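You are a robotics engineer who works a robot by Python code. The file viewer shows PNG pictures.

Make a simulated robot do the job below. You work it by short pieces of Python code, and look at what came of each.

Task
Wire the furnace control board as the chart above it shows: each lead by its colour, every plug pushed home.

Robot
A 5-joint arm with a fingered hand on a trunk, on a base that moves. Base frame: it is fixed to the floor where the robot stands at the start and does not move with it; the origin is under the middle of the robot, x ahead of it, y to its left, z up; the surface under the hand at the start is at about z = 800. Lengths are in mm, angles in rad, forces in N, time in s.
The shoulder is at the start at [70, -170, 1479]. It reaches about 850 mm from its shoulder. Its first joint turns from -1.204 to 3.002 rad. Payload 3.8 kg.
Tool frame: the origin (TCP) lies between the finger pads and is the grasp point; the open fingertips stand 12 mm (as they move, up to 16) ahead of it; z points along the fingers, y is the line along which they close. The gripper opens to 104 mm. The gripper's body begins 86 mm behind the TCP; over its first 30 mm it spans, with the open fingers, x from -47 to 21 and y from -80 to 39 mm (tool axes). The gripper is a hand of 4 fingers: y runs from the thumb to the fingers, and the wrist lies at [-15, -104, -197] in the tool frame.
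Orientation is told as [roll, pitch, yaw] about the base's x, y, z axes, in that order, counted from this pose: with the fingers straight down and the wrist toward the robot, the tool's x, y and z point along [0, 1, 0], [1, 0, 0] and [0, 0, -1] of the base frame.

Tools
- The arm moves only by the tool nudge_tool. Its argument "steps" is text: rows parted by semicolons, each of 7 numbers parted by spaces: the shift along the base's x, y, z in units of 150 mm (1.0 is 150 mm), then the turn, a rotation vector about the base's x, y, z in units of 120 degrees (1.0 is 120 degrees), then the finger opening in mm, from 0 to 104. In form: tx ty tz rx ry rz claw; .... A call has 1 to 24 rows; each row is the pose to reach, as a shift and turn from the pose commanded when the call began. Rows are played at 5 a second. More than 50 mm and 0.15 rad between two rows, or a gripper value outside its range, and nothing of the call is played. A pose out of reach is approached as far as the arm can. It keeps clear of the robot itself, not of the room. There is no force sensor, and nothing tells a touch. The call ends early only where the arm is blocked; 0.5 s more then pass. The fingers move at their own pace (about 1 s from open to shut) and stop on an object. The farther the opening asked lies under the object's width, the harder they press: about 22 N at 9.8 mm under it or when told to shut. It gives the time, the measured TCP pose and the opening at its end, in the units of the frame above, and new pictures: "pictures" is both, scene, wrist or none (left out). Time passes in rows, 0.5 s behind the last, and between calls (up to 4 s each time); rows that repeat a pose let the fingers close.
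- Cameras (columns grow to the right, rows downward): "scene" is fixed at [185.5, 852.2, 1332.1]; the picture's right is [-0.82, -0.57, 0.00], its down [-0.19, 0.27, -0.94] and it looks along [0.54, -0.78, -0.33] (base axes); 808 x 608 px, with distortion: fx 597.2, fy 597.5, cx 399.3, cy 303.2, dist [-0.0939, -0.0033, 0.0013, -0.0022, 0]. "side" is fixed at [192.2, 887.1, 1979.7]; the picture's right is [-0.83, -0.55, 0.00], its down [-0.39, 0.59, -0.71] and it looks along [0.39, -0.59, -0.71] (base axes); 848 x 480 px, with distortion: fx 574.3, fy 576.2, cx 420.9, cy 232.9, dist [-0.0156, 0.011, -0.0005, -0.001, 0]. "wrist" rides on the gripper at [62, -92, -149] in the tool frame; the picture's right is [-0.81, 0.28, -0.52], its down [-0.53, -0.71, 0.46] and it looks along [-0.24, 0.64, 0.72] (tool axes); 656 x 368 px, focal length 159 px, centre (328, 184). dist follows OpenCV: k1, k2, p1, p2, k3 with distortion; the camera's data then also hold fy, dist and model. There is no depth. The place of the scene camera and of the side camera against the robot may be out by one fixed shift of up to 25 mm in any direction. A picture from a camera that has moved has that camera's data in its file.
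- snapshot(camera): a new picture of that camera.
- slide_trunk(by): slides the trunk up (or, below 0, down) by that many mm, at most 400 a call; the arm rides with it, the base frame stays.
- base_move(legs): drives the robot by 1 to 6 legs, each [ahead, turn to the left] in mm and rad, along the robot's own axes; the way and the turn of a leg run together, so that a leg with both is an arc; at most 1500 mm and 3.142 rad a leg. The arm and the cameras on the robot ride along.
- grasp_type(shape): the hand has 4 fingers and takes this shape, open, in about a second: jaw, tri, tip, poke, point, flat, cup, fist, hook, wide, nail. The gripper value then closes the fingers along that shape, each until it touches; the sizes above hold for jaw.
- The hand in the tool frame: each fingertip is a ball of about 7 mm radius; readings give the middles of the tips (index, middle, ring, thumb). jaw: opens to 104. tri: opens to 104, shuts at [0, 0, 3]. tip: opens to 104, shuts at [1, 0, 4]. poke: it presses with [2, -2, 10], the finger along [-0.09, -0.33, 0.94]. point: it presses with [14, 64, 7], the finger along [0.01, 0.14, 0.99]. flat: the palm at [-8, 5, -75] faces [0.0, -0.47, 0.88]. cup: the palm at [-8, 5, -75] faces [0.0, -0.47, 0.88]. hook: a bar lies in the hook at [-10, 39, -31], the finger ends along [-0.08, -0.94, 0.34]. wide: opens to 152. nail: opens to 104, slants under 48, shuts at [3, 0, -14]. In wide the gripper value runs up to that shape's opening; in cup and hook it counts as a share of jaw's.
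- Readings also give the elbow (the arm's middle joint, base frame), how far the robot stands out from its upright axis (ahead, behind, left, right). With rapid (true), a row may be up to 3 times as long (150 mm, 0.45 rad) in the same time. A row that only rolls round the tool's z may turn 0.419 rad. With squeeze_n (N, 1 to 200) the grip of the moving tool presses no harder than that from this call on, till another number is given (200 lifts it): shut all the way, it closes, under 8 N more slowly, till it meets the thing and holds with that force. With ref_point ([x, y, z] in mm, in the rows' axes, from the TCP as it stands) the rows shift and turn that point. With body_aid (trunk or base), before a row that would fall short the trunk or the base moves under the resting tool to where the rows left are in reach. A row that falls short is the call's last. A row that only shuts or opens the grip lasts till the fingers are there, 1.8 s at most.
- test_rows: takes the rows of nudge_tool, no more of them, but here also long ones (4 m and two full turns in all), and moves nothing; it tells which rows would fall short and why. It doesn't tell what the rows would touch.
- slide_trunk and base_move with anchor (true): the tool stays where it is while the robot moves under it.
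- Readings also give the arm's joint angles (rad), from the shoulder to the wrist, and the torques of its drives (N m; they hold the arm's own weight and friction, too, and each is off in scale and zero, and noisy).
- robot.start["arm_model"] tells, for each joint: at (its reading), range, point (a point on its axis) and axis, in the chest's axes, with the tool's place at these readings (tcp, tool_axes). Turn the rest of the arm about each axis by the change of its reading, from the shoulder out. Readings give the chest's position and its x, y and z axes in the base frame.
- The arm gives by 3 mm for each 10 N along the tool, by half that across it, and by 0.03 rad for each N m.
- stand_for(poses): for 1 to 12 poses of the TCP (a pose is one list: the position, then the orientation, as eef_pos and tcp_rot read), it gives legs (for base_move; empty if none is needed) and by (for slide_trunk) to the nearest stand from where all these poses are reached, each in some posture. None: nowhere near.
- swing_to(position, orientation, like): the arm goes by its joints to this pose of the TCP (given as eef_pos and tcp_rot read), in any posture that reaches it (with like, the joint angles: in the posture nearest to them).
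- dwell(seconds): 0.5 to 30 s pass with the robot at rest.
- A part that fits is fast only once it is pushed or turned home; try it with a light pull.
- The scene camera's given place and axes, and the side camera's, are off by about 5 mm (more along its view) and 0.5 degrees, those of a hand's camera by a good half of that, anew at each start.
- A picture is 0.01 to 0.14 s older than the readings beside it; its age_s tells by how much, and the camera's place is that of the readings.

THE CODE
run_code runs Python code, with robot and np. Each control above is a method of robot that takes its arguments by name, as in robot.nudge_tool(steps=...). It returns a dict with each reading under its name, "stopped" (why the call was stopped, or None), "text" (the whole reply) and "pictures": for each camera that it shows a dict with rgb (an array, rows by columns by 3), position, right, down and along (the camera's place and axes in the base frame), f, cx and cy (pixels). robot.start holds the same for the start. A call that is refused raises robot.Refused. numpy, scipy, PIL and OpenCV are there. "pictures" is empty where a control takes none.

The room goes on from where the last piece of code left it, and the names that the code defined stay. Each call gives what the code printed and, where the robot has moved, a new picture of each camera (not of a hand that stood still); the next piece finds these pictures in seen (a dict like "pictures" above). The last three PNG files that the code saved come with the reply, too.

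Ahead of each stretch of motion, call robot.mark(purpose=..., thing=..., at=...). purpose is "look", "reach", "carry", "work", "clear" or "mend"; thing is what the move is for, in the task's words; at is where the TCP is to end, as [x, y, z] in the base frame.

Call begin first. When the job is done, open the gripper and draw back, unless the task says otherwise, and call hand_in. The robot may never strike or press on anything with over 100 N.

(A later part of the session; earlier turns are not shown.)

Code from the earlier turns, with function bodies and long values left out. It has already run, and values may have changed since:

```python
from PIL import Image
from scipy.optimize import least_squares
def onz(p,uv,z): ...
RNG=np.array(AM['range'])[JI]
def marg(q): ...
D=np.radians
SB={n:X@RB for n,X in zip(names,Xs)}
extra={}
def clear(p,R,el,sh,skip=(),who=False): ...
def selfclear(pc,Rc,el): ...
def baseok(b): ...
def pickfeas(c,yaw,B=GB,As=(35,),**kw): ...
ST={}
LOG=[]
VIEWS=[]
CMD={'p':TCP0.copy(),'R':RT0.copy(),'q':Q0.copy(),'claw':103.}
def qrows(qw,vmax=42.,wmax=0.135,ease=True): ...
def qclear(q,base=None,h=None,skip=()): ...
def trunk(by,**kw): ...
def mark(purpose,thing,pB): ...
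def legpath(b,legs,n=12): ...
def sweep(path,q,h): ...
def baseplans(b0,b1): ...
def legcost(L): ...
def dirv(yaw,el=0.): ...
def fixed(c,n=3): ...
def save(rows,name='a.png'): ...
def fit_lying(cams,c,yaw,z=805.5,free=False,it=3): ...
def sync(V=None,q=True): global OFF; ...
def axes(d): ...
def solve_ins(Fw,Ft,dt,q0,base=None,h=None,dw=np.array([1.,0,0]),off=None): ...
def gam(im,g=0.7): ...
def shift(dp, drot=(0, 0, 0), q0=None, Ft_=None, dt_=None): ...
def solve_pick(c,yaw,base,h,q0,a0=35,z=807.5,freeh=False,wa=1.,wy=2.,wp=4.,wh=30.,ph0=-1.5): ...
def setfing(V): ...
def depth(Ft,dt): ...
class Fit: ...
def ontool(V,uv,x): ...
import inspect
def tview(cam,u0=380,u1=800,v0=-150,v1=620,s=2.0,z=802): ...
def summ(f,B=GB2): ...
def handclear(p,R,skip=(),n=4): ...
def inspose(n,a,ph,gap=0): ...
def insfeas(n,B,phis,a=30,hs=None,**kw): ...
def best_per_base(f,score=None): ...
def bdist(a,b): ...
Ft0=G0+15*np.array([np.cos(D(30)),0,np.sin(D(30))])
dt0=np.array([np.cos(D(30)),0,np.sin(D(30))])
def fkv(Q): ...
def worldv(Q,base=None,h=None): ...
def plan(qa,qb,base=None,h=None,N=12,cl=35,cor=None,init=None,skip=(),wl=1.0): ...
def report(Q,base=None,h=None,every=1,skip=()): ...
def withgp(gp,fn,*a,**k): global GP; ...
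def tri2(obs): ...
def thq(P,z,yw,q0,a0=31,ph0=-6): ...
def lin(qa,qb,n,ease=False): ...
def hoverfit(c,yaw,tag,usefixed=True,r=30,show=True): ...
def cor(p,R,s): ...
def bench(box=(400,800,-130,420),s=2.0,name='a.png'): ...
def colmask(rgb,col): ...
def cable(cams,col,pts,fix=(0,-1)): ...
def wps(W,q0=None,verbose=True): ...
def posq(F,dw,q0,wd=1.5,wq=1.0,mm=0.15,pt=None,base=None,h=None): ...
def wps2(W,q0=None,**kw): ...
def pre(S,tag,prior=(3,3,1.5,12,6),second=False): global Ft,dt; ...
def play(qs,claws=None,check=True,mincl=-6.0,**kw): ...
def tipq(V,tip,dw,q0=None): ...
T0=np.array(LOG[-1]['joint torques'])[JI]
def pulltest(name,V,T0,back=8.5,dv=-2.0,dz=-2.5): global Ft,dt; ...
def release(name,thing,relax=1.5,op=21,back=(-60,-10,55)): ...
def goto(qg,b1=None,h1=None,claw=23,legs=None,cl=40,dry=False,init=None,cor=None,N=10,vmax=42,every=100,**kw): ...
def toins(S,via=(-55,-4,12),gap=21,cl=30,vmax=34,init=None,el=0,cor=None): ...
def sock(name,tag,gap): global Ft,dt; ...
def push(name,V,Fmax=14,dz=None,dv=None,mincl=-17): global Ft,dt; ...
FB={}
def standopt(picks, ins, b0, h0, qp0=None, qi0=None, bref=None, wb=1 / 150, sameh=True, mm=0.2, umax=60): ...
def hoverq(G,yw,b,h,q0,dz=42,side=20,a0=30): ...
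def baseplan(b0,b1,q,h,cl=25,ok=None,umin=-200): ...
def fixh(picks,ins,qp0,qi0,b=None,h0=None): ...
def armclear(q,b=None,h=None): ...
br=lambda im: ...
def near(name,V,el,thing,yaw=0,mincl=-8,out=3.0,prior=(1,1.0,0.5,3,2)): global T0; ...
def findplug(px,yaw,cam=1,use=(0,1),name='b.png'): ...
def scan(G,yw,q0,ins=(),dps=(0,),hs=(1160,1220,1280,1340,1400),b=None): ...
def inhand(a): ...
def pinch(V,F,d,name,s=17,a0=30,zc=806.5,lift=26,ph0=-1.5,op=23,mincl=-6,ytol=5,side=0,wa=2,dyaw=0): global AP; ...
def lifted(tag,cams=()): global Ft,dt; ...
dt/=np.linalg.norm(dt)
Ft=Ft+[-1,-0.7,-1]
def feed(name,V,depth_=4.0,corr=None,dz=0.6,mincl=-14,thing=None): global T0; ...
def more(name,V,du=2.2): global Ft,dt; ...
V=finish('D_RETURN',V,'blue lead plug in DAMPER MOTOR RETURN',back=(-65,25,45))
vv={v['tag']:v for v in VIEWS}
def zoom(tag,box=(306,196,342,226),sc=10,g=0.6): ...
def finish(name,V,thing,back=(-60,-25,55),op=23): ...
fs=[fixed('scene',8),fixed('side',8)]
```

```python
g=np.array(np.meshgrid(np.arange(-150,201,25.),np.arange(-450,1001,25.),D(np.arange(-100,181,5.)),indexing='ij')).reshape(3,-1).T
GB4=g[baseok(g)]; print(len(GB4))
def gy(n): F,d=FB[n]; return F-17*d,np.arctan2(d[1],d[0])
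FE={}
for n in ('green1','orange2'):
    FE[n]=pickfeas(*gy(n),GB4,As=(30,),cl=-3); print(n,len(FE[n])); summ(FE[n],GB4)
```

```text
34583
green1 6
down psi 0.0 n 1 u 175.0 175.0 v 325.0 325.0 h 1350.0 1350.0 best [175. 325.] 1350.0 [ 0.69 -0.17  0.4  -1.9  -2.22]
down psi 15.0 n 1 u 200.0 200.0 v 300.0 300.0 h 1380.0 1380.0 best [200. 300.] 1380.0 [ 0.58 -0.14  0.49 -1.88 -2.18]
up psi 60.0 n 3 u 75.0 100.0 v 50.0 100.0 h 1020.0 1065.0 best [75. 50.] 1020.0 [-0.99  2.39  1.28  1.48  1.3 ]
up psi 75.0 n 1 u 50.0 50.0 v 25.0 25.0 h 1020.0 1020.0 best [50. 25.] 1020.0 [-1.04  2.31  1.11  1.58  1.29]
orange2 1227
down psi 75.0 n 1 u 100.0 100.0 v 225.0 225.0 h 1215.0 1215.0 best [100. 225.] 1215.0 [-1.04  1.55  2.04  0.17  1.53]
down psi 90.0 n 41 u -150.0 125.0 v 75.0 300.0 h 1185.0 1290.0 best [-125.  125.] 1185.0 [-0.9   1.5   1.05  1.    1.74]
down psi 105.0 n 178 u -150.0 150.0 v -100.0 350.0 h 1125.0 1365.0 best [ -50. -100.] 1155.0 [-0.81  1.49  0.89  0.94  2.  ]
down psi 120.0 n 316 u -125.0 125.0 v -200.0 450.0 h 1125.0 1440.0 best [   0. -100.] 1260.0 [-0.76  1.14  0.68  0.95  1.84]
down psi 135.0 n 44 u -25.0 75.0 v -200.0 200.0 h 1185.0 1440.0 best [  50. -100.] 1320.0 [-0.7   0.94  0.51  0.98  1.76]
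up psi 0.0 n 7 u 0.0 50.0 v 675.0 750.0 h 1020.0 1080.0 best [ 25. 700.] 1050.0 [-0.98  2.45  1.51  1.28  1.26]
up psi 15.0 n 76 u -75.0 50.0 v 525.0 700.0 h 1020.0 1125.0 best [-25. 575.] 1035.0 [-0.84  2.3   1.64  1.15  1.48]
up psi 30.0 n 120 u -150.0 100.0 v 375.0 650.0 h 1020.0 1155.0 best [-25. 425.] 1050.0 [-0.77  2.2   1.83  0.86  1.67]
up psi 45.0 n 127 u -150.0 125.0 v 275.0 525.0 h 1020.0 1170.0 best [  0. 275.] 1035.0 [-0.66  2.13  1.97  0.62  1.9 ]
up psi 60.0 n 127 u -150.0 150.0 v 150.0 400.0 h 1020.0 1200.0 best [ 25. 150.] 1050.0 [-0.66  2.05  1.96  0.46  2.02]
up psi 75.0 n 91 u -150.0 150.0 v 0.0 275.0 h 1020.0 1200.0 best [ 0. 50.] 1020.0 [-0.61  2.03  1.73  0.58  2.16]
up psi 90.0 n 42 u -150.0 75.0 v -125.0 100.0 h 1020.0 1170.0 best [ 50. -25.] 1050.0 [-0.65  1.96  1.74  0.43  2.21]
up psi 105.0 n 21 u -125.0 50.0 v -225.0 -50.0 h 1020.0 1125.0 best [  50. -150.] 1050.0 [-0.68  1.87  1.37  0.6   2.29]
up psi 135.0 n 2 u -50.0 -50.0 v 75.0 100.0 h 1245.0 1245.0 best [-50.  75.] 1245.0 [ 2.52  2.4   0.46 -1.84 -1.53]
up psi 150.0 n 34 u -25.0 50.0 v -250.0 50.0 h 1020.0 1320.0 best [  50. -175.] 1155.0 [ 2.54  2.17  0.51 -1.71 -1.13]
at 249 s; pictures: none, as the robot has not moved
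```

```python
Gg,yg=gy('green1')
for b0,h0,q0_ in (([185,315,D(5)],1360,[0.65,-0.15,0.45,-1.88,-2.2]),([75,50,D(60)],1030,[-0.99,2.39,1.28,1.48,1.3])):
    for um in (120,200,240):
        standopt([(Gg,yg)],[],b0,h0,qp0=q0_,bref=np.array(b0),wb=1/400,mm=0.17,umax=um)
k=(GB4[:,1]>-150)&(GB4[:,1]<700)&(GB4[:,2]>D(-1))&(GB4[:,2]<D(101)); GB3=GB4[k]
fi=insfeas('C_FAN',GB3,(25,35),cl=-5,brs=(0,)); summ(fi,GB3)
```

```text
cost 30.4 base [166. 330.   7.] h [1341.]
   [ 0.67 -0.13  0.47 -1.96 -2.26] [29.5  1.3 -1. ] (1.4, 15, 'table')
cost 4.8 base [218. 292.   8.] h [1381.]
   [ 0.55 -0.19  0.52 -1.89 -2.18] [29.8  0.3 -1.3] (1.3, 15, 'table')
cost 0.3 base [245. 278.   9.] h [1399.]
   [ 0.49 -0.2   0.54 -1.85 -2.15] [29.9  0.1 -1.4] (1.2, 15, 'table')
cost 0.6 base [92. 72. 63.] h [1039.]
   [-1.    2.41  1.38  1.4   1.25] [29.9 -0.4 -1.5] (1.2, 15, 'table')
cost 0.6 base [92. 72. 63.] h [1039.]
   [-1.    2.41  1.38  1.4   1.25] [29.9 -0.4 -1.5] (1.2, 15, 'table')
cost 0.6 base [92. 72. 63.] h [1039.]
   [-1.    2.41  1.38  1.4   1.25] [29.9 -0.4 -1.5] (1.2, 15, 'table')
down psi 0.0 n 152 u 0.0 50.0 v 500.0 675.0 h 1020.0 1320.0 best [ 50. 650.] 1230.0 [ 0.82  0.33  0.87 -1.27  1.74]
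down psi 15.0 n 502 u -50.0 125.0 v 375.0 675.0 h 1020.0 1440.0 best [ 50. 550.] 1350.0 [ 0.57  0.42  0.84 -1.07  2.03]
down psi 30.0 n 783 u -75.0 200.0 v 250.0 650.0 h 1020.0 1470.0 best [ 50. 500.] 1350.0 [ 0.5   0.44  0.95 -1.15  2.13]
down psi 45.0 n 938 u -100.0 200.0 v 125.0 525.0 h 1020.0 1470.0 best [-25. 375.] 1290.0 [ 0.68  0.55  0.77 -1.23  2.24]
down psi 60.0 n 645 u -100.0 200.0 v 0.0 325.0 h 1020.0 1470.0 best [-50. 225.] 1230.0 [ 0.81  0.65  0.68 -1.35  2.36]
down psi 75.0 n 188 u -100.0 125.0 v -100.0 200.0 h 1020.0 1470.0 best [-50.  75.] 1140.0 [ 0.95  0.89  0.55 -1.48  2.42]
down psi 90.0 n 36 u -50.0 50.0 v -125.0 50.0 h 1020.0 1200.0 best [-25. -50.] 1020.0 [ 1.22  1.09  0.48 -1.57  2.44]
at 249 s; pictures: none, as the robot has not moved
```

```python
extra['loopB']=(600,803,-45,30,850,960); extra['loopB2']=(680,803,5,32,960,1020)
qgu=[-1.,2.41,1.38,1.4,1.25]; qdn=[0.4,0.6,1.2,-1.4,2.4]
b1,hh,Qs=standopt([(Gg,yg)],[('C_FAN',28,6),('TH_FAN',30,8)],[92,72,D(63)],1040,qp0=qgu,qi0=qdn,bref=np.array([60,90,D(63)]),wb=1/400,mm=0.17,umax=120,sameh=False)
for h in (1180,1260,1340,1400):
    print(h,[(nm,)+tuple(np.round(x,2).tolist() for x in solve_ins(SB[nm],Ft0,dt0,np.array(qdn),b1,h)) for nm in('C_FAN','TH_FAN')])
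```

```text
cost 2.3 base [91. 70. 63.] h [1039. 1330.]
   [-1.01  2.4   1.37  1.4   1.26] [29.9 -0.4 -1.5] (1.3, 15, 'table')
   [ 0.48  0.48  1.04 -1.42  2.76] 31.6 (-2.7, 30, 'upper')
   [ 0.64  0.52  1.31 -1.84  2.67] 30.8 (8.5, 0, 'upper')
1180 [('C_FAN', [0.59, 0.56, 1.36, -1.89, 2.65], 27.1, 0.0), ('TH_FAN', [0.79, 0.58, 1.5, -2.0, 2.64], 37.5, 25.83)]
1260 [('C_FAN', [0.51, 0.52, 1.22, -1.67, 2.72], 28.7, 0.0), ('TH_FAN', [0.73, 0.55, 1.39, -2.0, 2.62], 31.2, 0.88)]
1340 [('C_FAN', [0.48, 0.47, 1.0, -1.38, 2.77], 32.1, 0.0), ('TH_FAN', [0.63, 0.52, 1.29, -1.81, 2.68], 30.9, 0.0)]
1400 [('C_FAN', [0.51, 0.43, 0.74, -1.1, 2.8], 35.8, 0.0), ('TH_FAN', [0.57, 0.49, 1.19, -1.64, 2.73], 32.1, 0.0)]
at 249 s; pictures: none, as the robot has not moved
```

```python
h1=float(hh[0]); qh=hoverq(Gg,yg,b1,h1,Qs[0],dz=36,side=19)
for nm,q_ in (('hover',qh),('tucked',qh+[0.1,0,0.55,-0.35,0])):
    print(nm,worldv(q_[None])[0][0].round(),qclear(q_))
    r=baseplan(ST['base'],b1,q_,ST['h'],cl=35,umin=-330)
    if r: c,tp_=sweep(r[2],q_,ST['h']); print(np.round(r[0],2).tolist(),round(legcost(r[0])),round(r[1]),np.c_[tp_,c][::10].round().tolist())
```

```text
hover [-1.01  2.41  1.23  1.61  1.31] [35.6 -1.  -2.2] 0.01 ((-8.8, 29, 'upper'), 244)
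hover [429. -35. 964.] ((88.2, 27, 'loopB'), 244)
tucked [340.  70. 938.] ((96.8, 29, 'loopB'), 201)
at 249 s; pictures: none, as the robot has not moved
```

```python
def listplans(b1,q,h,n=6,umin=-330,b0=None):
    b0=ST['base'] if b0 is None else b0; k=0; out=[]
    for L in sorted(baseplans(b0,b1),key=legcost):
        path=legpath(b0,L,30)
        if not baseok(path[1:]).all() or path[:,0].min()<umin or any(abs(t)>3.1 for a,t in L): continue
        sig_=(len(L),np.sign(L[0][1]),np.sign(L[1][0]) if len(L)>1 else 0)
        if sum(o[0]==sig_ for o in out)>=2: continue
        c,tp_=sweep(path,q,h); i=c.argmin(); out.append((sig_,L)); print(len(out)-1,np.round(L,2).tolist(),round(legcost(L)),'umin',path[:,0].min().round(),'clear',qclear(q,path[i],h)[0],'at',tp_[i].round())
        if len(out)>=n: break
    return [o[1] for o in out]
qt=np.array([-0.7,2.25,1.7,1.05,1.35]); print(worldv(qt[None])[0][0].round(),worldv(qt[None],b1)[0][0].round())
Ls=listplans(b1,qt,ST['h'])
```

```text
[440.  38. 960.] [533. 295. 960.]
0 [[0.0, 1.75], [-256.32, 0.07], [0.0, -0.75]] 1441 umin 30.0 clear (-55.8, 29, 'shelf') at [416. 631. 960.]
1 [[0.0, 1.83], [-256.37, -0.1], [0.0, -0.66]] 1442 umin 30.0 clear (-54.9, 29, 'shelf') at [415. 632. 960.]
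2 [[100.0, 2.17], [-339.8, -1.1]] 1459 umin 30.0 clear (-62.0, 29, 'shelf') at [474. 642. 960.]
3 [[50.0, 2.34], [-309.64, -1.27]] 1533 umin 30.0 clear (-62.0, 29, 'shelf') at [446. 633. 960.]
4 [[0.0, -1.4], [256.32, 0.07], [0.0, 2.39]] 1868 umin 30.0 clear (1.4, 29, 'card') at [572. -52. 960.]
5 [[0.0, -1.31], [256.37, -0.1], [0.0, 2.48]] 1869 umin 30.0 clear (5.4, 29, 'card') at [569. -64. 960.]
at 249 s; pictures: none, as the robot has not moved
```

```python
def travelq(L,qgoal,h,cl=35,n=4000,seed=0,b0=None,qa=None):
    b0=ST['base'] if b0 is None else b0; qa=CMD['q'] if qa is None else qa
    rng=np.random.default_rng(seed); path=legpath(b0,L,14); s=rng.uniform(0,1,(n,1)); Q=qa+(qgoal-qa)*s+rng.normal(0,1,(n,5))*[.35,.3,.4,.4,0.0]*rng.uniform(0,1,(n,1)); Q=Q[marg(Q)>0.12]
    cost=np.abs(Q-qa).max(1)+np.abs(Q-qgoal).max(1)+0.3*(np.linalg.norm(Q-qa,axis=1)+np.linalg.norm(Q-qgoal,axis=1)); Q=Q[np.argsort(cost)]; cost=np.sort(cost)
    p,R,el=fkv(Q); ok=selfclear(p,R,el)>60
    for q,c_ in zip(Q[ok],cost[ok]):
        c,tp_=sweep(path,q,h)
        if c.min()>cl: print('travel',q.round(2),'cost %.2f (min %.2f)'%(c_,cost[0]),'clear %.0f'%c.min(),tp_[0].round(),tp_[-1].round()); return q
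qh,_,e,er=solve_pick(Gg+6*np.array([0.88,-0.47,0])+5*FB['green1'][1],yg,b1,h1,Qs[0],a0=30,z=836); print(qh.round(2),e,qclear(qh,b1,h1))
qt0=travelq(Ls[0],qh,ST['h']); qt4=travelq(Ls[4],qh,ST['h'])
```

```text
[-1.    2.41  1.3   1.56  1.33] [36.6 -1.1 -2.3] ((6.5, 29, 'upper'), 244)
travel [0.07 1.99 1.49 0.28 1.42] cost 4.80 (min 4.77) clear 39 [ 628. -158. 1314.] [ 796.  366. 1314.]
travel [-0.17  2.02  1.53  0.69  1.41] cost 4.79 (min 4.77) clear 49 [ 596.  -67. 1163.] [ 700.  381. 1163.]
at 249 s; pictures: none, as the robot has not moved
```

```python
mark('reach','green lead, first plug',Gg)
goto(qt4,legs=Ls[4],cl=60,claw=23,every=6)
b=ST['base'].copy(); q,h1,e,er=solve_pick(Gg,yg,b,1040,Qs[0],a0=29.5,z=806.5,freeh=True,wh=1e3); print(q.round(2),h1,e,er,qclear(q,b,h1),handclear(*[x[0] for x in worldv(q[None],b,h1)[:2]],skip=('table',)))
```

```text
0 [ 0.89  0.3   1.62 -1.79  1.6 ] tcp [ 726.   31. 1047.] yaw 8 el 13 elbow [377.  58. 993.] cl 21 self 185
6 [ 0.47  0.75  1.92 -1.16  1.57] tcp [ 679.  -92. 1093.] yaw 30 el 26 elbow [250. -76. 966.] cl 67 self 223
12 [ 0.14  1.26  1.91 -0.5   1.53] tcp [ 650. -103. 1123.] yaw 59 el -1 elbow [ 157. -171. 1075.] cl 100 self 288
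18 [-0.07  1.75  1.7   0.24  1.46] tcp [ 627.  -82. 1145.] yaw 89 el -34 elbow [ 147. -182. 1232.] cl 136 self 306
rows 23 min clear 20.5 self 185 marg 0.21
legs [[0.0, -1.4], [256.32, 0.07], [0.0, 2.39]] clear 46 tcp range [-251. -614. 1163.] [ 773.  381. 1163.] end [90.5 69.6 62.9]
t 254.5 stop None | tcp [ 596.4  -65.1 1165.7] meas-cmd [2.  1.  4.4] [-0.003  0.005 -0.004] open 23.4 | base [ 28.4 319.3   1.5] h 1172.4 | q [-0.164  2.03   1.538  0.688  1.428] dq [ 0.002  0.015  0.006 -0.007  0.013]
t 265.3 stop None | tcp [ 707.8  355.7 1165.4] meas-cmd [-1.7  1.7  4.3] [-0.005  0.002 -0.003] open 23.4 | base [89.3 63.7 60.9] h 1172.3 | q [-0.164  2.026  1.536  0.691  1.428] dq [ 0.002  0.011  0.004 -0.004  0.013]
[-0.92  2.44  1.43  1.34  1.23] 1019.0 [23.9  0.5 -0.8] 0.01 ((3.1, 5, 'table'), 235) [(29, 'upper', 41.0), (27, 'loopL3', 82.3), (28, 'loopL3', 86.0), (20, 'loopL3', 91.6)]
at 265 s; pictures: scene, wrist, side
```

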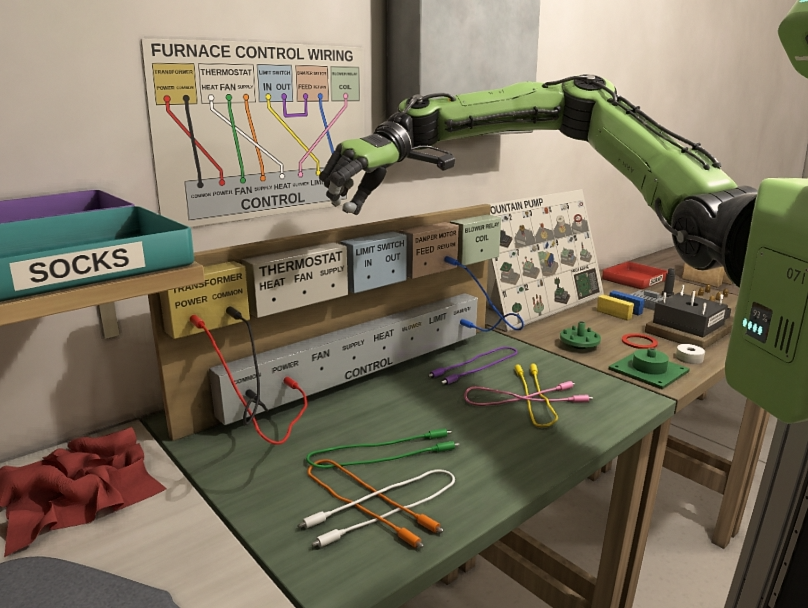

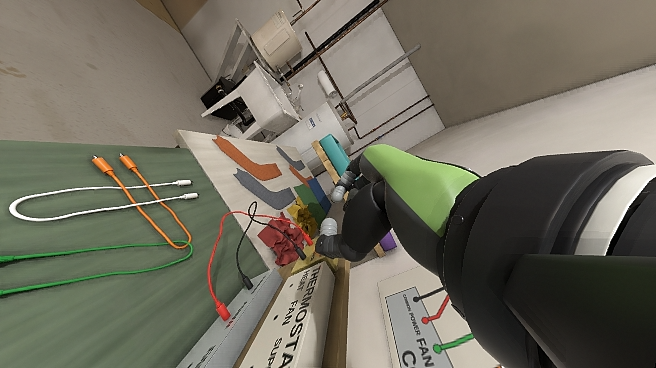

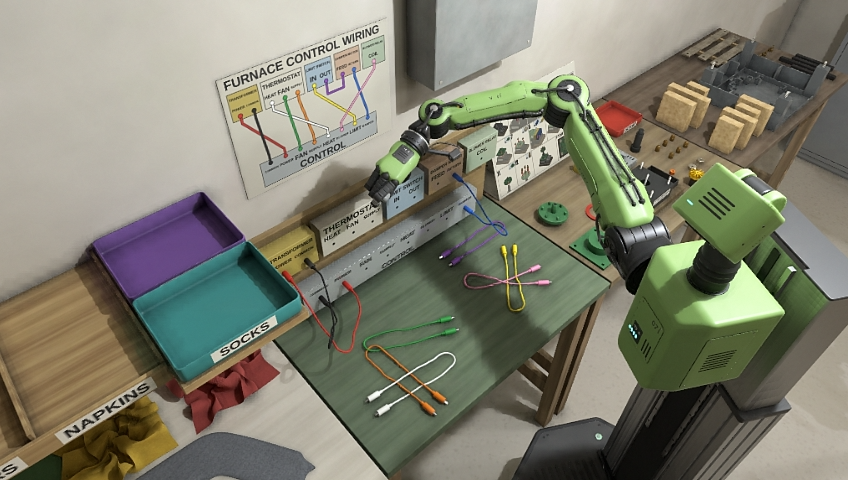

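```python
print(LOG[-1]['trunk travel left (down, up)'],ST['h'],LOG[-1]['stands out'],LOG[-1]['elbow'])
print(sorted(set((round(l['chest position'][2],-1),tuple(l['trunk travel left (down, up)'])) for l in LOG if 'trunk travel left (down, up)' in l))[::6])
for h in (1019,1000,980,960,940):
    q,_,e,er=solve_pick(Gg,yg,b,h,Qs[0],a0=29.5,z=806.5,wa=2,wy=1.5) if h>=1019 else (None,)*4
    if q is not None: print(h,q.round(2),e,er)
```

```text
[-626.0, 314.0] 1172.3 [583.0, 272.0, 309.0, 572.0] [529.5, -203.1, 1316.0]
[(1070.0, (-529.0, 411.0)), (1250.0, (-706.0, 234.0))]
1019 [-0.96  2.48  1.38  1.4   1.22] [26.9  3.   0. ] 0.02
at 265 s; pictures: none, as the robot has not moved
```

```python
src=inspect.getsource(solve_pick).replace('1019-h','900-h'); exec(src)
for h in (1000,980,960):
    q,_,e,er=solve_pick(Gg,yg,b,h,Qs[0],a0=29.5,z=806.5,wa=2,wy=1.5); print(h,q.round(2),e,er,armclear(q,b,h),handclear(*[x[0] for x in worldv(q[None],b,h)[:2]],skip=('table',),n=1),worldv(q[None],b,h)[3][0].round())
```

```text
1000 [-0.92  2.47  1.38  1.44  1.26] [27.8  1.7 -0.6] 0.01 (66, 231) [(29, 'upper', 39.2)] [ 271.   42. 1000.]
980 [-0.88  2.47  1.38  1.48  1.3 ] [28.6  0.8 -1. ] 0.01 (64, 229) [(29, 'upper', 37.2)] [271.  42. 980.]
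960 [-0.85  2.46  1.37  1.53  1.34] [29.3  0.2 -1.4] 0.0 (62, 226) [(29, 'upper', 35.8)] [271.  42. 960.]
at 265 s; pictures: none, as the robot has not moved
```

```python
sync(); h1=965.; qp_,_,e,er=solve_pick(Gg,yg,b,h1,Qs[0],a0=29.5,z=806.5,wa=2,wy=1.5); dg=FB['green1'][1]
qh,_,e,er=solve_pick(Gg+14*np.array([-dg[1],dg[0],0])+6*dg,yg-D(3),b,h1,qp_,a0=29,z=838); print(qh.round(2),e,[qclear(qh,b,h)[0] for h in(965,1020,1080,1130)])
assert min(qclear(qh,b,h)[0][0] for h in(965,1020,1080,1130))>3
goto(qh,h1=h1,cl=40,every=4)
V,F,d=hoverfit(FB['green1'][0]-13.75*dg,yg,'hover green1')
```

```text
[-0.82  2.43  1.31  1.65  1.43] [33.7 -0.5 -2. ] [(0.2, 29, 'upper'), (-0.3, 29, 'upper'), (0.4, 29, 'upper'), (23.2, 29, 'upper')]
Traceback (most recent call last):
  File "code170", line 4, in <module>
    assert min(qclear(qh,b,h)[0][0] for h in(965,1020,1080,1130))>3
           ^^^^^^^^^^^^^^^^^^^^^^^^^^^^^^^^^^^^^^^^^^^^^^^^^^^^^^^^
AssertionError
at 265 s; pictures: none, as the robot has not moved
```

```python
qh,_,e,er=solve_pick(Gg+8*np.array([-dg[1],dg[0],0])+12*dg,yg-D(4),b,h1,qp_,a0=29,z=836); print(qh.round(2),e,[qclear(qh,b,h)[0] for h in(965,1020,1080,1130)])
assert min(qclear(qh,b,h)[0][0] for h in(965,1020,1080,1130))>5
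goto(qh,h1=h1,cl=40,every=4)
V,F,d=hoverfit(FB['green1'][0]-13.75*dg,yg,'hover green1')
```

```text
[-0.81  2.42  1.34  1.63  1.46] [35.  -0.6 -2.1] [(6.4, 29, 'upper'), (5.3, 29, 'upper'), (5.4, 29, 'upper'), (24.3, 29, 'upper')]
0 [-0.2   2.05  1.52  0.76  1.43] tcp [ 699.  351. 1153.] yaw -176 el -46 elbow [ 563.  -51. 1321.] cl 107 self 273
4 [-0.44  2.22  1.43  1.17  1.45] tcp [ 643.  311. 1088.] yaw -144 el -30 elbow [ 563.   12. 1346.] cl 111 self 245
8 [-0.71  2.37  1.36  1.52  1.46] tcp [ 592.  260. 1041.] yaw -127 el -5 elbow [ 566.   86. 1338.] cl 79 self 231
rows 11 min clear 55.4 self 230 marg 0.15
t 267.9 stop None | tcp [ 577.3  242.5 1032.4] meas-cmd [1.8 1.  3. ] [ 0.004 -0.003 -0.001] open 23.4 | base [89.3 63.6 60.8] h 1172.3 | q [-0.808  2.417  1.342  1.63   1.457] dq [ 0.004 -0.002 -0.002  0.001 -0.002]
t 270.8 stop None | tcp [577.3 241.6 826.7] meas-cmd [ 1.8 -0.1  2.9] [ 0.005 -0.002  0.001] open 23.4 | base [89.3 63.8 60.8] h 966.6 | q [-0.81   2.419  1.339  1.632  1.457] dq [ 0.002  0.    -0.005  0.003 -0.002]
view 0 holes rms 0.00 dx [0. 0. 0. 0. 0. 0.] tcp [576.  242.5 824.7] vs reading [-1.2  0.9 -2. ]
plug front [570.9 246.4 805.5] yaw -118.9 moved [ 0.2 -0.1 -0.3]
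at 271 s; pictures: scene, wrist, side, a.png
```

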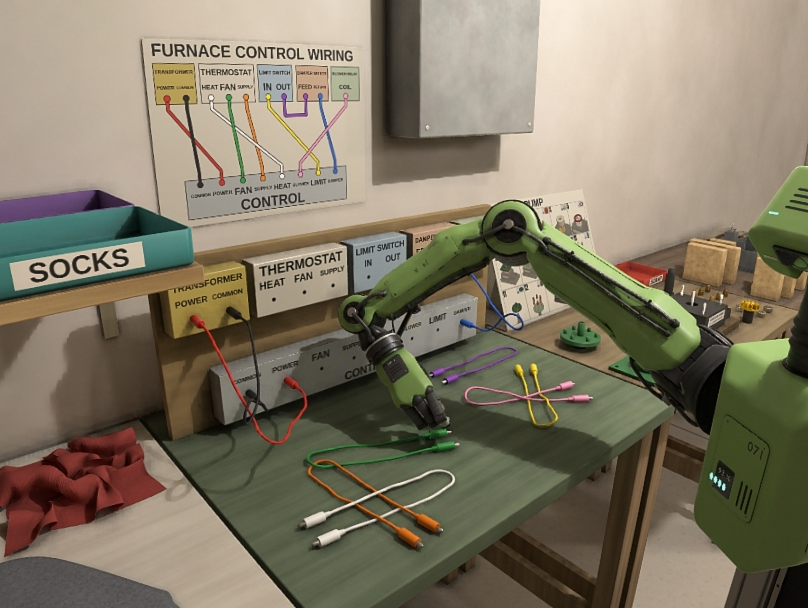

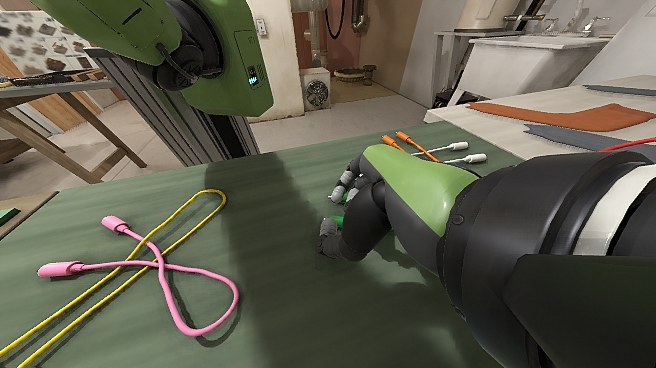

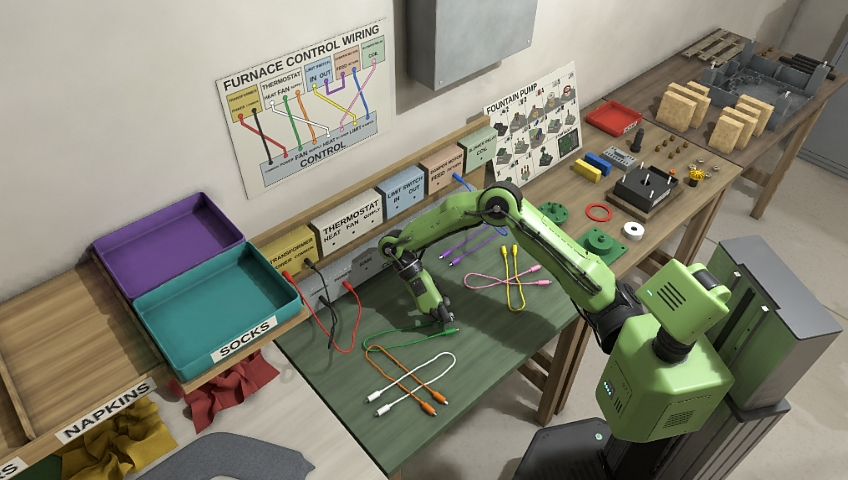

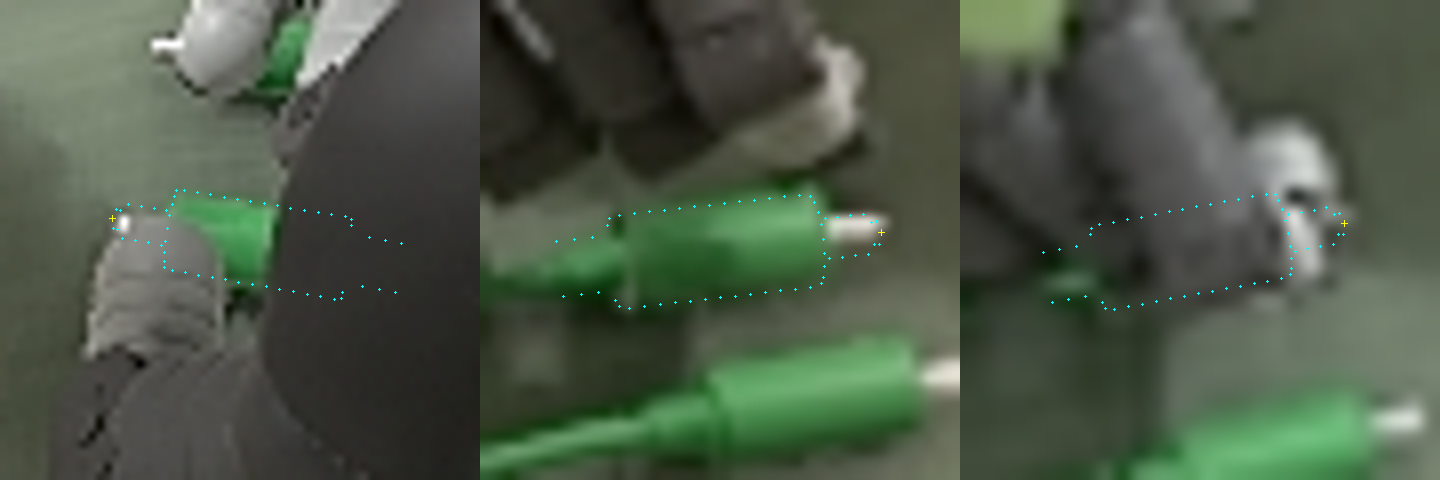

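```python
F=F+1.2*np.array([-d[1],d[0],0])
pinch(V,F,d,'green lead, first plug',op=18,side=1.5,ph0=-2.3,a0=29.7)
V=lifted('lifted green1',(0,))
```

```text
pick [-0.86  2.45  1.36  1.52  1.32] [28.7  0.8 -1.8] 0.01 ((2.4, 15, 'table'), 228)
t 272.5 stop None | tcp [578.3 256.9 793.3] meas-cmd [0.3 1.6 0.5] [-0.001 -0.     0.001] open 18.1 | base [88.8 63.6 60.8] h 966.7 | q [-0.855  2.454  1.363  1.518  1.323] dq [ 0.001  0.003 -0.001 -0.     0.001]
tips z [805.3 806.6]
t 273.7 stop None | tcp [578.3 256.8 793. ] meas-cmd [0.2 1.5 0.4] [-0.001 -0.001  0.001] open 9.9 | base [88.9 63.6 60.8] h 966.6 | q [-0.855  2.452  1.365  1.518  1.323] dq [ 0.001  0.001  0.001 -0.     0.001]
tips [[3.5, 11.1, -13.3], [4.7, -13.4, -15.8]]
t 275.0 stop None | tcp [578.1 256.6 817.4] meas-cmd [-0.9  0.9 -0.6] [-0.003 -0.001  0.001] open 7.8 | base [89.7 63.7 60.8] h 966.4 | q [-0.803  2.452  1.363  1.566  1.356] dq [ 0.001  0.003  0.007 -0.007  0.003]
view 0 holes rms 0.00 dx [0. 0. 0. 0. 0. 0.] tcp [576.8 257.  817.2] vs reading [-1.3  0.4 -0.2]
in hand: moved [ 0.  -2.4  0.1  1.2 -3.3] sd [0.2 0.6 0.4 1.5 1.1] | s=-15 pt [  2.2  -0.9 -12.6] tilt 29.9 skew -3.3
pinch at s=-14.7, plug axis 1.5 mm beyond the tips
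at 275 s; pictures: scene, wrist, side, a.png
```

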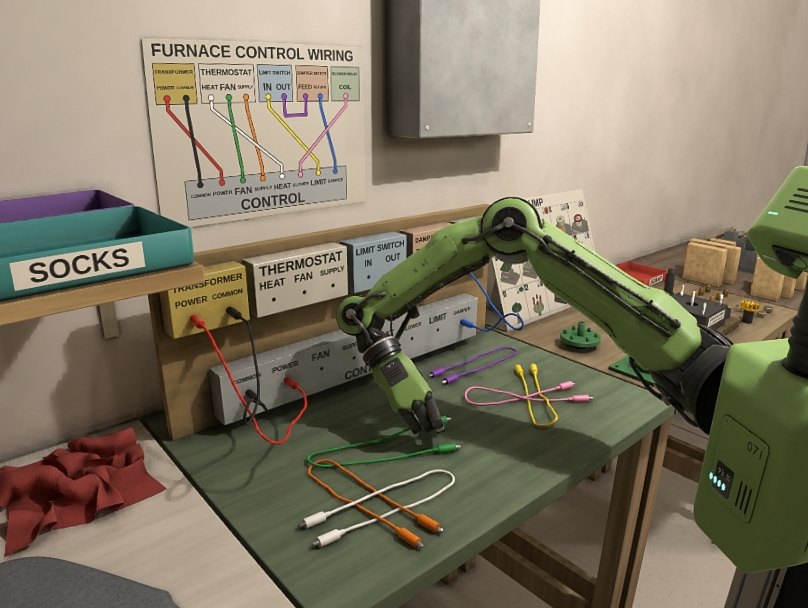

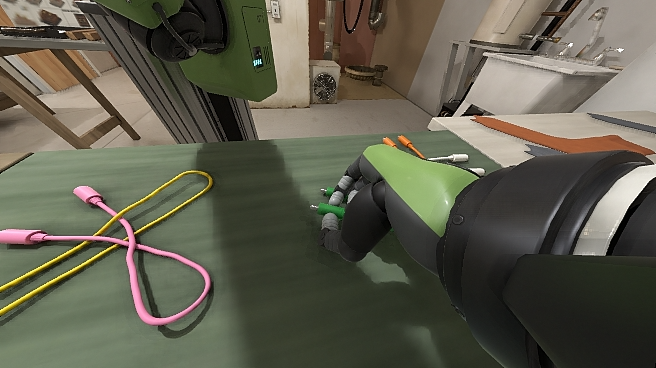

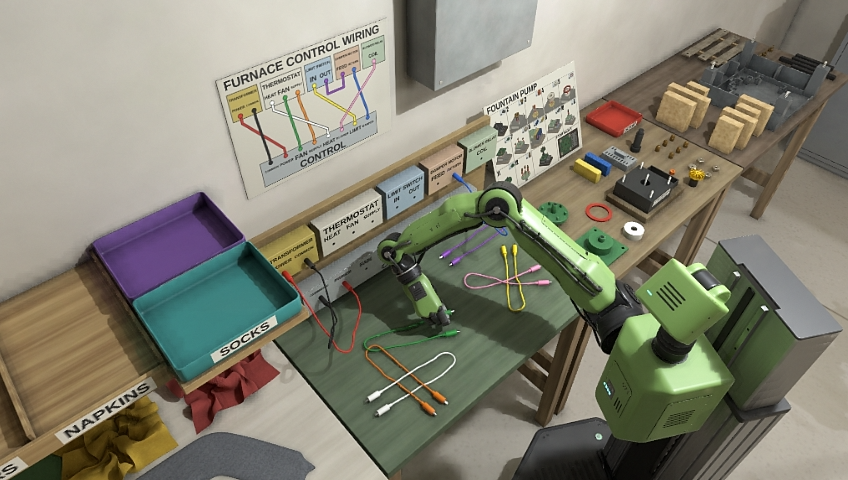

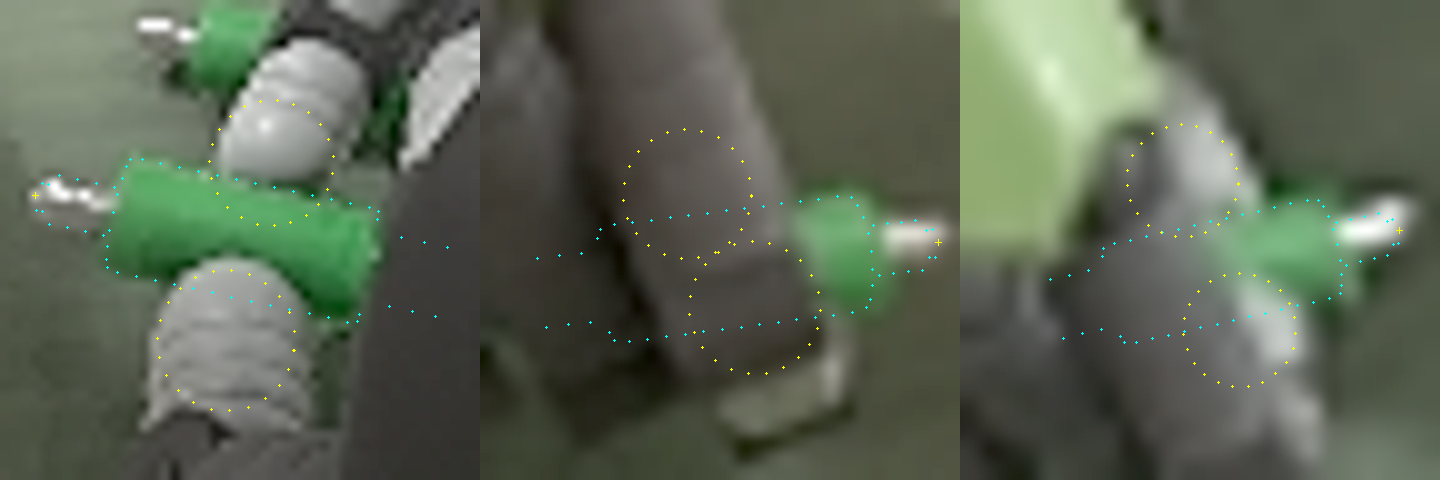

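```python
sync(V); Ax=np.array([615,430,802.]); hA=1115.
print([qclear(CMD['q'],None,h)[0] for h in(966,1020,1070,hA)])
for yw_,el in ((30,45),(50,45),(70,40),(50,25),(70,15)):
    qp,ph,er=solve_ins(np.array([615,425,1080.]),Ft,dt,np.array([0.1,0.9,1.6,-0.9,2.3]),ST['base'],hA,dw=dirv(D(yw_),D(el))); print(yw_,el,qp.round(2),ph,er,qclear(qp,None,hA),qclear(qp,None,1350),armclear(qp,None,hA))
```

```text
[(14.9, 29, 'upper'), (14.8, 29, 'upper'), (14.8, 29, 'upper'), (27.2, 29, 'upper')]
30 45 [ 0.57  0.36  2.35 -1.8   2.43] 68.1 0.0 ((-10.8, 38, 'table'), 155) ((153.1, 38, 'loopB'), 155) (1, 155)
50 45 [ 0.59  0.39  2.35 -1.82  2.17] 55.5 0.0 ((-4.3, 38, 'table'), 160) ((150.7, 38, 'loopB'), 160) (8, 160)
70 40 [ 0.6   0.42  2.34 -1.82  1.88] 34.1 0.0 ((1.7, 38, 'table'), 165) ((148.1, 38, 'loopB'), 165) (14, 165)
50 25 [ 0.7   0.35  2.26 -2.    2.04] 50.1 30.51 ((15.8, 38, 'table'), 171) ((178.6, 38, 'loopB'), 171) (28, 171)
70 15 [ 0.73  0.4   2.24 -2.    1.57] 15.8 33.9 ((27.8, 38, 'table'), 180) ((177.6, 38, 'loopB'), 180) (40, 180)
at 275 s; pictures: none, as the robot has not moved
```

```python
qins=np.array([0.48,0.47,1.0,-1.38,2.77])
def tailq(F,el,q0,qa,qb,base,h,we=6,mm=0.25):
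    def f(q):
        p,R,e_,*_=worldv(q[None],base,h); p=p[0];R=R[0]
        return np.r_[p+R@Ft-F,((R@dt)[2]-np.sin(D(el)))*we,(q-qa)*0.5,(q-qb)*0.5,np.maximum(mm-(q-RNG[:,0]),0)*30,np.maximum(mm-(RNG[:,1]-q),0)*30]
    return least_squares(f,q0).x
for P_ in ([615,425,1080.],[650,430,1080.]):
  for q0_ in ([0.1,1.3,1.9,-0.7,2.4],[-0.3,1.8,1.8,0.3,2.4]):
    q=tailq(np.array(P_),45,np.array(q0_),CMD['q'],qins,ST['base'],hA); report(q[None],None,hA); print(qclear(q,None,1350))
```

```text
0 [0.16 0.87 1.86 0.13 2.06] tcp [ 622.  435. 1069.] yaw 161 el 48 elbow [529. -28. 904.] cl -22 self 239
rows 1 min clear -21.9 self 239 marg 0.65
((117.8, 37, 'loopB2'), 239)
0 [0.16 0.87 1.86 0.13 2.06] tcp [ 622.  435. 1069.] yaw 161 el 48 elbow [529. -28. 904.] cl -22 self 239
rows 1 min clear -21.9 self 239 marg 0.65
((117.8, 37, 'loopB2'), 239)
0 [-0.3   2.19  1.97 -0.27  2.78] tcp [ 661.  426. 1069.] yaw 130 el 6 elbow [ 555.  -17. 1295.] cl 85 self 246
rows 1 min clear 85.5 self 246 marg 0.22
((205.7, 0, 'shelf'), 246)
0 [0.21 0.85 1.78 0.12 2.03] tcp [ 658.  439. 1069.] yaw 157 el 48 elbow [532. -16. 903.] cl -24 self 239
rows 1 min clear -24.1 self 239 marg 0.74
((113.9, 37, 'loopB2'), 239)
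at 275 s; pictures: none, as the robot has not moved
```

```python
def tailq(F,el,q0,qa,qb,base,h,we=6,mm=0.25,cl=45):
    def f(q):
        p,R,e_,sh,_=worldv(q[None],base,h); c=clear(p,R,e_,sh)[0]; p=p[0];R=R[0]
        return np.r_[p+R@Ft-F,((R@dt)[2]-np.sin(D(el)))*we,(q-qa)*0.4,(q-qb)*0.6,np.maximum(mm-(q-RNG[:,0]),0)*30,np.maximum(mm-(RNG[:,1]-q),0)*30,max(cl-c,0)/3]
    return least_squares(f,q0).x
hA=1166.
for q0_ in ([0.1,1.1,1.9,-0.7,2.4],[0.3,0.8,2.2,-1.4,2.4],[-0.3,1.8,1.8,0.3,2.4]):
    qp=tailq(np.array([620,425,1095.]),50,np.array(q0_),CMD['q'],qins,ST['base'],hA); report(qp[None],None,hA); print(qclear(qp,None,1370))
```

```text
0 [ 0.1   0.7   2.2  -0.71  2.69] tcp [ 616.  433. 1082.] yaw 44 el 68 elbow [489. -15. 910.] cl 36 self 187
rows 1 min clear 35.8 self 187 marg 0.31
((115.8, 38, 'loopB'), 187)
0 [ 0.53  0.44  2.31 -1.77  1.67] tcp [ 621.  422. 1079.] yaw 77 el 30 elbow [488. 130. 917.] cl 43 self 166
rows 1 min clear 43.4 self 166 marg 0.20
((146.5, 38, 'loopB'), 166)
0 [ 0.04  1.2   2.07 -0.21  1.39] tcp [ 635.  417. 1093.] yaw 142 el -5 elbow [ 564.  -82. 1044.] cl 24 self 261
rows 1 min clear 24.2 self 261 marg 0.44
((154.9, 38, 'card'), 261)
at 275 s; pictures: none, as the robot has not moved
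```

```python
def yawrange(c,b,hs=(1100,1170,1240,1300,1370,1440)):
    o=[]
    for h in hs:
        for y0,q0_ in ((D(30),[0.0,0.7,1.6,-1.2,2.3]),):
            q,_,e,er=solve_pick(c,y0,b,h,np.array(q0_),a0=30,z=806.5,wy=0.01,wa=3)
            if er<0.3 and abs(e[0]-30)<1.5 and qclear(q,b,h)[0][0]>-3 and marg(q)>0.08: o.append((h,round(np.degrees(y0)+e[1])))
    return o
for dp in (0,-15,-30):
    for c in ((700,220),(620,200),(600,300),(560,330)): print(dp,c,yawrange(np.array(c),ST['base']+[0,0,D(dp)]))
```

```text
0 (700, 220) [(1170, 59), (1240, 76), (1300, 85), (1370, 89), (1440, 91)]
0 (620, 200) [(1100, 55), (1170, 80), (1300, 101), (1370, 100), (1440, 100)]
0 (600, 300) [(1170, 88), (1240, 95), (1300, 99), (1370, 101), (1440, 102)]
0 (560, 330) [(1240, 101), (1300, 104), (1370, 106), (1440, 106)]
-15 (700, 220) [(1240, 79), (1300, 82), (1370, 84), (1440, 86)]
-15 (620, 200) [(1240, 85), (1300, 88), (1370, 90), (1440, 91)]
-15 (600, 300) [(1240, 95), (1300, 96), (1370, 97), (1440, 98)]
-15 (560, 330) [(1170, 101), (1240, 101), (1300, 102), (1370, 102), (1440, 102)]
-30 (700, 220) [(1240, 83), (1300, 84), (1370, 84), (1440, 84)]
-30 (620, 200) [(1170, 86), (1240, 86), (1300, 86), (1370, 86), (1440, 87)]
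-30 (600, 300) [(1170, 100), (1240, 98), (1300, 97), (1370, 96), (1440, 95)]
-30 (560, 330) [(1170, 107), (1240, 104), (1300, 102), (1370, 100), (1440, 99)]
at 275 s; pictures: none, as the robot has not moved
```

```python
S=SB['C_FAN']; hA=1190.
qi,ph,er=solve_ins(S-[21,0,0],Ft,dt,qins,ST['base'],hA,dw=dirv(0,D(1))); qv,*_=solve_ins(S+[-45,-8,25],Ft,dt,qi,ST['base'],hA,dw=dirv(D(6),D(8))); print(qi.round(2),qv.round(2),ph,er,qclear(qi,None,hA))
def cor(p,R,s):
    tail=p+R@(Ft-30*dt); dist=np.linalg.norm(tail-Ax,axis=1)
    return np.r_[np.maximum(dist-(275-60*np.sin(np.pi*np.minimum(s*1.3,0.5))),0)/3,np.maximum(tail[:,1]-360,0)/3]
Q=plan(CMD['q'],qv,h=hA,N=14,cl=40,cor=cor); rows=qrows(np.vstack([Q,qi]),vmax=34,wmax=0.135); report(rows,None,hA,every=3)
```

```text
[ 0.58  0.49  1.4  -1.89  2.73] [ 0.44  0.52  1.68 -1.9   2.72] 31.7 0.0 ((15.7, 30, 'upper'), 188)
0 [-0.79  2.41  1.4   1.48  1.38] tcp [ 579.  259. 1027.] yaw -122 el -3 elbow [ 567.  108. 1347.] cl 73 self 229
3 [-0.72  2.21  1.57  1.05  1.51] tcp [583. 276. 973.] yaw -143 el -11 elbow [ 585.   47. 1323.] cl 48 self 256
6 [-0.66  2.    1.75  0.65  1.65] tcp [582. 299. 940.] yaw -166 el -13 elbow [ 594.  -12. 1285.] cl 57 self 283
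9 [-0.6   1.78  1.9   0.27  1.78] tcp [580. 318. 919.] yaw 171 el -9 elbow [ 593.  -63. 1233.] cl 67 self 264
12 [-0.55  1.56  2.05 -0.08  1.9 ] tcp [578. 330. 909.] yaw 150 el -0 elbow [ 580. -102. 1173.] cl 53 self 235
15 [-0.5   1.34  2.17 -0.41  2.02] tcp [579. 335. 906.] yaw 130 el 10 elbow [ 555. -128. 1108.] cl 42 self 219
18 [-0.43  1.12  2.24 -0.71  2.14] tcp [590. 334. 906.] yaw 109 el 20 elbow [ 522. -137. 1044.] cl 39 self 203
21 [-0.31  0.93  2.24 -0.97  2.26] tcp [623. 329. 899.] yaw 85 el 26 elbow [ 492. -121.  988.] cl 40 self 197
24 [-0.14  0.77  2.15 -1.23  2.38] tcp [669. 326. 890.] yaw 60 el 28 elbow [476. -78. 945.] cl 40 self 197
27 [ 0.07  0.65  2.   -1.48  2.51] tcp [713. 325. 880.] yaw 35 el 23 elbow [474. -17. 922.] cl 39 self 200
30 [ 0.3   0.56  1.81 -1.75  2.64] tcp [742. 326. 875.] yaw 14 el 13 elbow [484.  53. 924.] cl 44 self 196
33 [ 0.55  0.49  1.47 -1.89  2.73] tcp [767. 337. 861.] yaw -1 el 1 elbow [500. 122. 950.] cl 27 self 187
rows 35 min clear 15.7 self 187 marg 0.11
at 275 s; pictures: none, as the robot has not moved
```

```python
def cor(p,R,s):
    tail=p+R@(Ft-30*dt); dist=np.linalg.norm(tail-Ax,axis=1)
    return np.r_[np.maximum(dist-(290-50*np.minimum(s*4,1)),0)/2,np.maximum(np.minimum(215,165+(1-s)*250)-dist,0)/2,np.maximum(tail[:,1]-350,0)/3,np.maximum(np.minimum(965,880+(1-s)*330)-tail[:,2],0)/3]
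Q=plan(CMD['q'],qv,h=hA,N=14,cl=45,cor=cor); rows=qrows(np.vstack([Q,qi]),vmax=34,wmax=0.135); report(rows,None,hA,every=5)
assert clear(*worldv(rows,None,hA)[:4]).min()>10
mark('carry','green lead, first plug: to CONTROL FAN',S-[35,0,10])
play([CMD['q']],0,squeeze_n=12) if False else None
trunk(hA-ST['h'])
play(rows,0,squeeze_n=12)
V=pre(S,'pre C_FAN',prior=(2,1.5,0.7,7,4)); print(list(V['obs']))
```

```text
0 [-0.78  2.42  1.39  1.49  1.38] tcp [ 580.  261. 1034.] yaw -122 el -4 elbow [ 565.  108. 1351.] cl 80 self 227
5 [-0.59  2.14  1.64  0.82  1.59] tcp [606. 313. 995.] yaw -156 el -20 elbow [ 583.   13. 1325.] cl 69 self 263
10 [-0.45  1.83  1.9   0.17  1.8 ] tcp [625. 356. 985.] yaw 164 el -16 elbow [ 590.  -62. 1256.] cl 87 self 284
15 [-0.33  1.47  2.17 -0.44  2.01] tcp [611. 372. 993.] yaw 134 el 6 elbow [ 575. -107. 1150.] cl 79 self 239
20 [-0.27  1.06  2.42 -0.89  2.22] tcp [562. 365. 994.] yaw 106 el 32 elbow [ 522. -116. 1021.] cl 40 self 165
25 [-0.04  0.73  2.41 -1.31  2.45] tcp [ 609.  366. 1004.] yaw 61 el 42 elbow [480. -52. 937.] cl 46 self 156
30 [ 0.28  0.57  2.05 -1.69  2.63] tcp [709. 361. 954.] yaw 21 el 25 elbow [483.  46. 923.] cl 44 self 189
35 [ 0.54  0.49  1.47 -1.89  2.73] tcp [766. 334. 857.] yaw -2 el 1 elbow [499. 120. 949.] cl 26 self 188
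rows 37 min clear 15.7 self 149 marg 0.06
t 278.1 stop None | tcp [ 577.3  255.5 1040.3] meas-cmd [ 0.6 -0.9 -0.8] [-0.     0.002  0.001] open 7.8 | base [89.1 64.  60.8] h 1190.2 | q [-0.806  2.452  1.36   1.569  1.354] dq [-0.003  0.    -0.003  0.003 -0.002]
t 287.2 stop None | tcp [771.1 336.5 851.3] meas-cmd [ 0.3 -0.7 -0.8] [-0.     0.001 -0.004] open 6.8 | base [88.9 63.9 60.8] h 1189.8 | q [ 0.578  0.485  1.405 -1.89   2.733] dq [ 0.001 -0.     0.001 -0.003  0.002]
view 4 holes rms 0.10 dx [ 1.777 -2.119 -0.261  0.    -0.001  0.001] tcp [770.5 336.  851.5] vs reading [-0.6 -0.4  0.2]
in hand: moved [ 1.6  0.9  1.2  5.8 10.7] sd [0.3 0.4 0.4 2.  1.4] | s=-15 pt [  3.2   0.2 -11. ] tilt 35.7 skew 7.2
pinch at s=-16.5, plug axis 3.7 mm beyond the tips
pin tip - hole [-10.97  -4.04  -6.64] dir [ 0.981 -0.106 -0.164] tips [[4.4, 9.8, -13.9], [4.4, -13.6, -15.7]] torque [10.01  8.89  3.98  0.11  0.02]
['C_FAN', 'C_SUPPLY', 'C_HEAT', 'C_BLOWER']
at 287 s; pictures: scene, wrist, side, a.png
```

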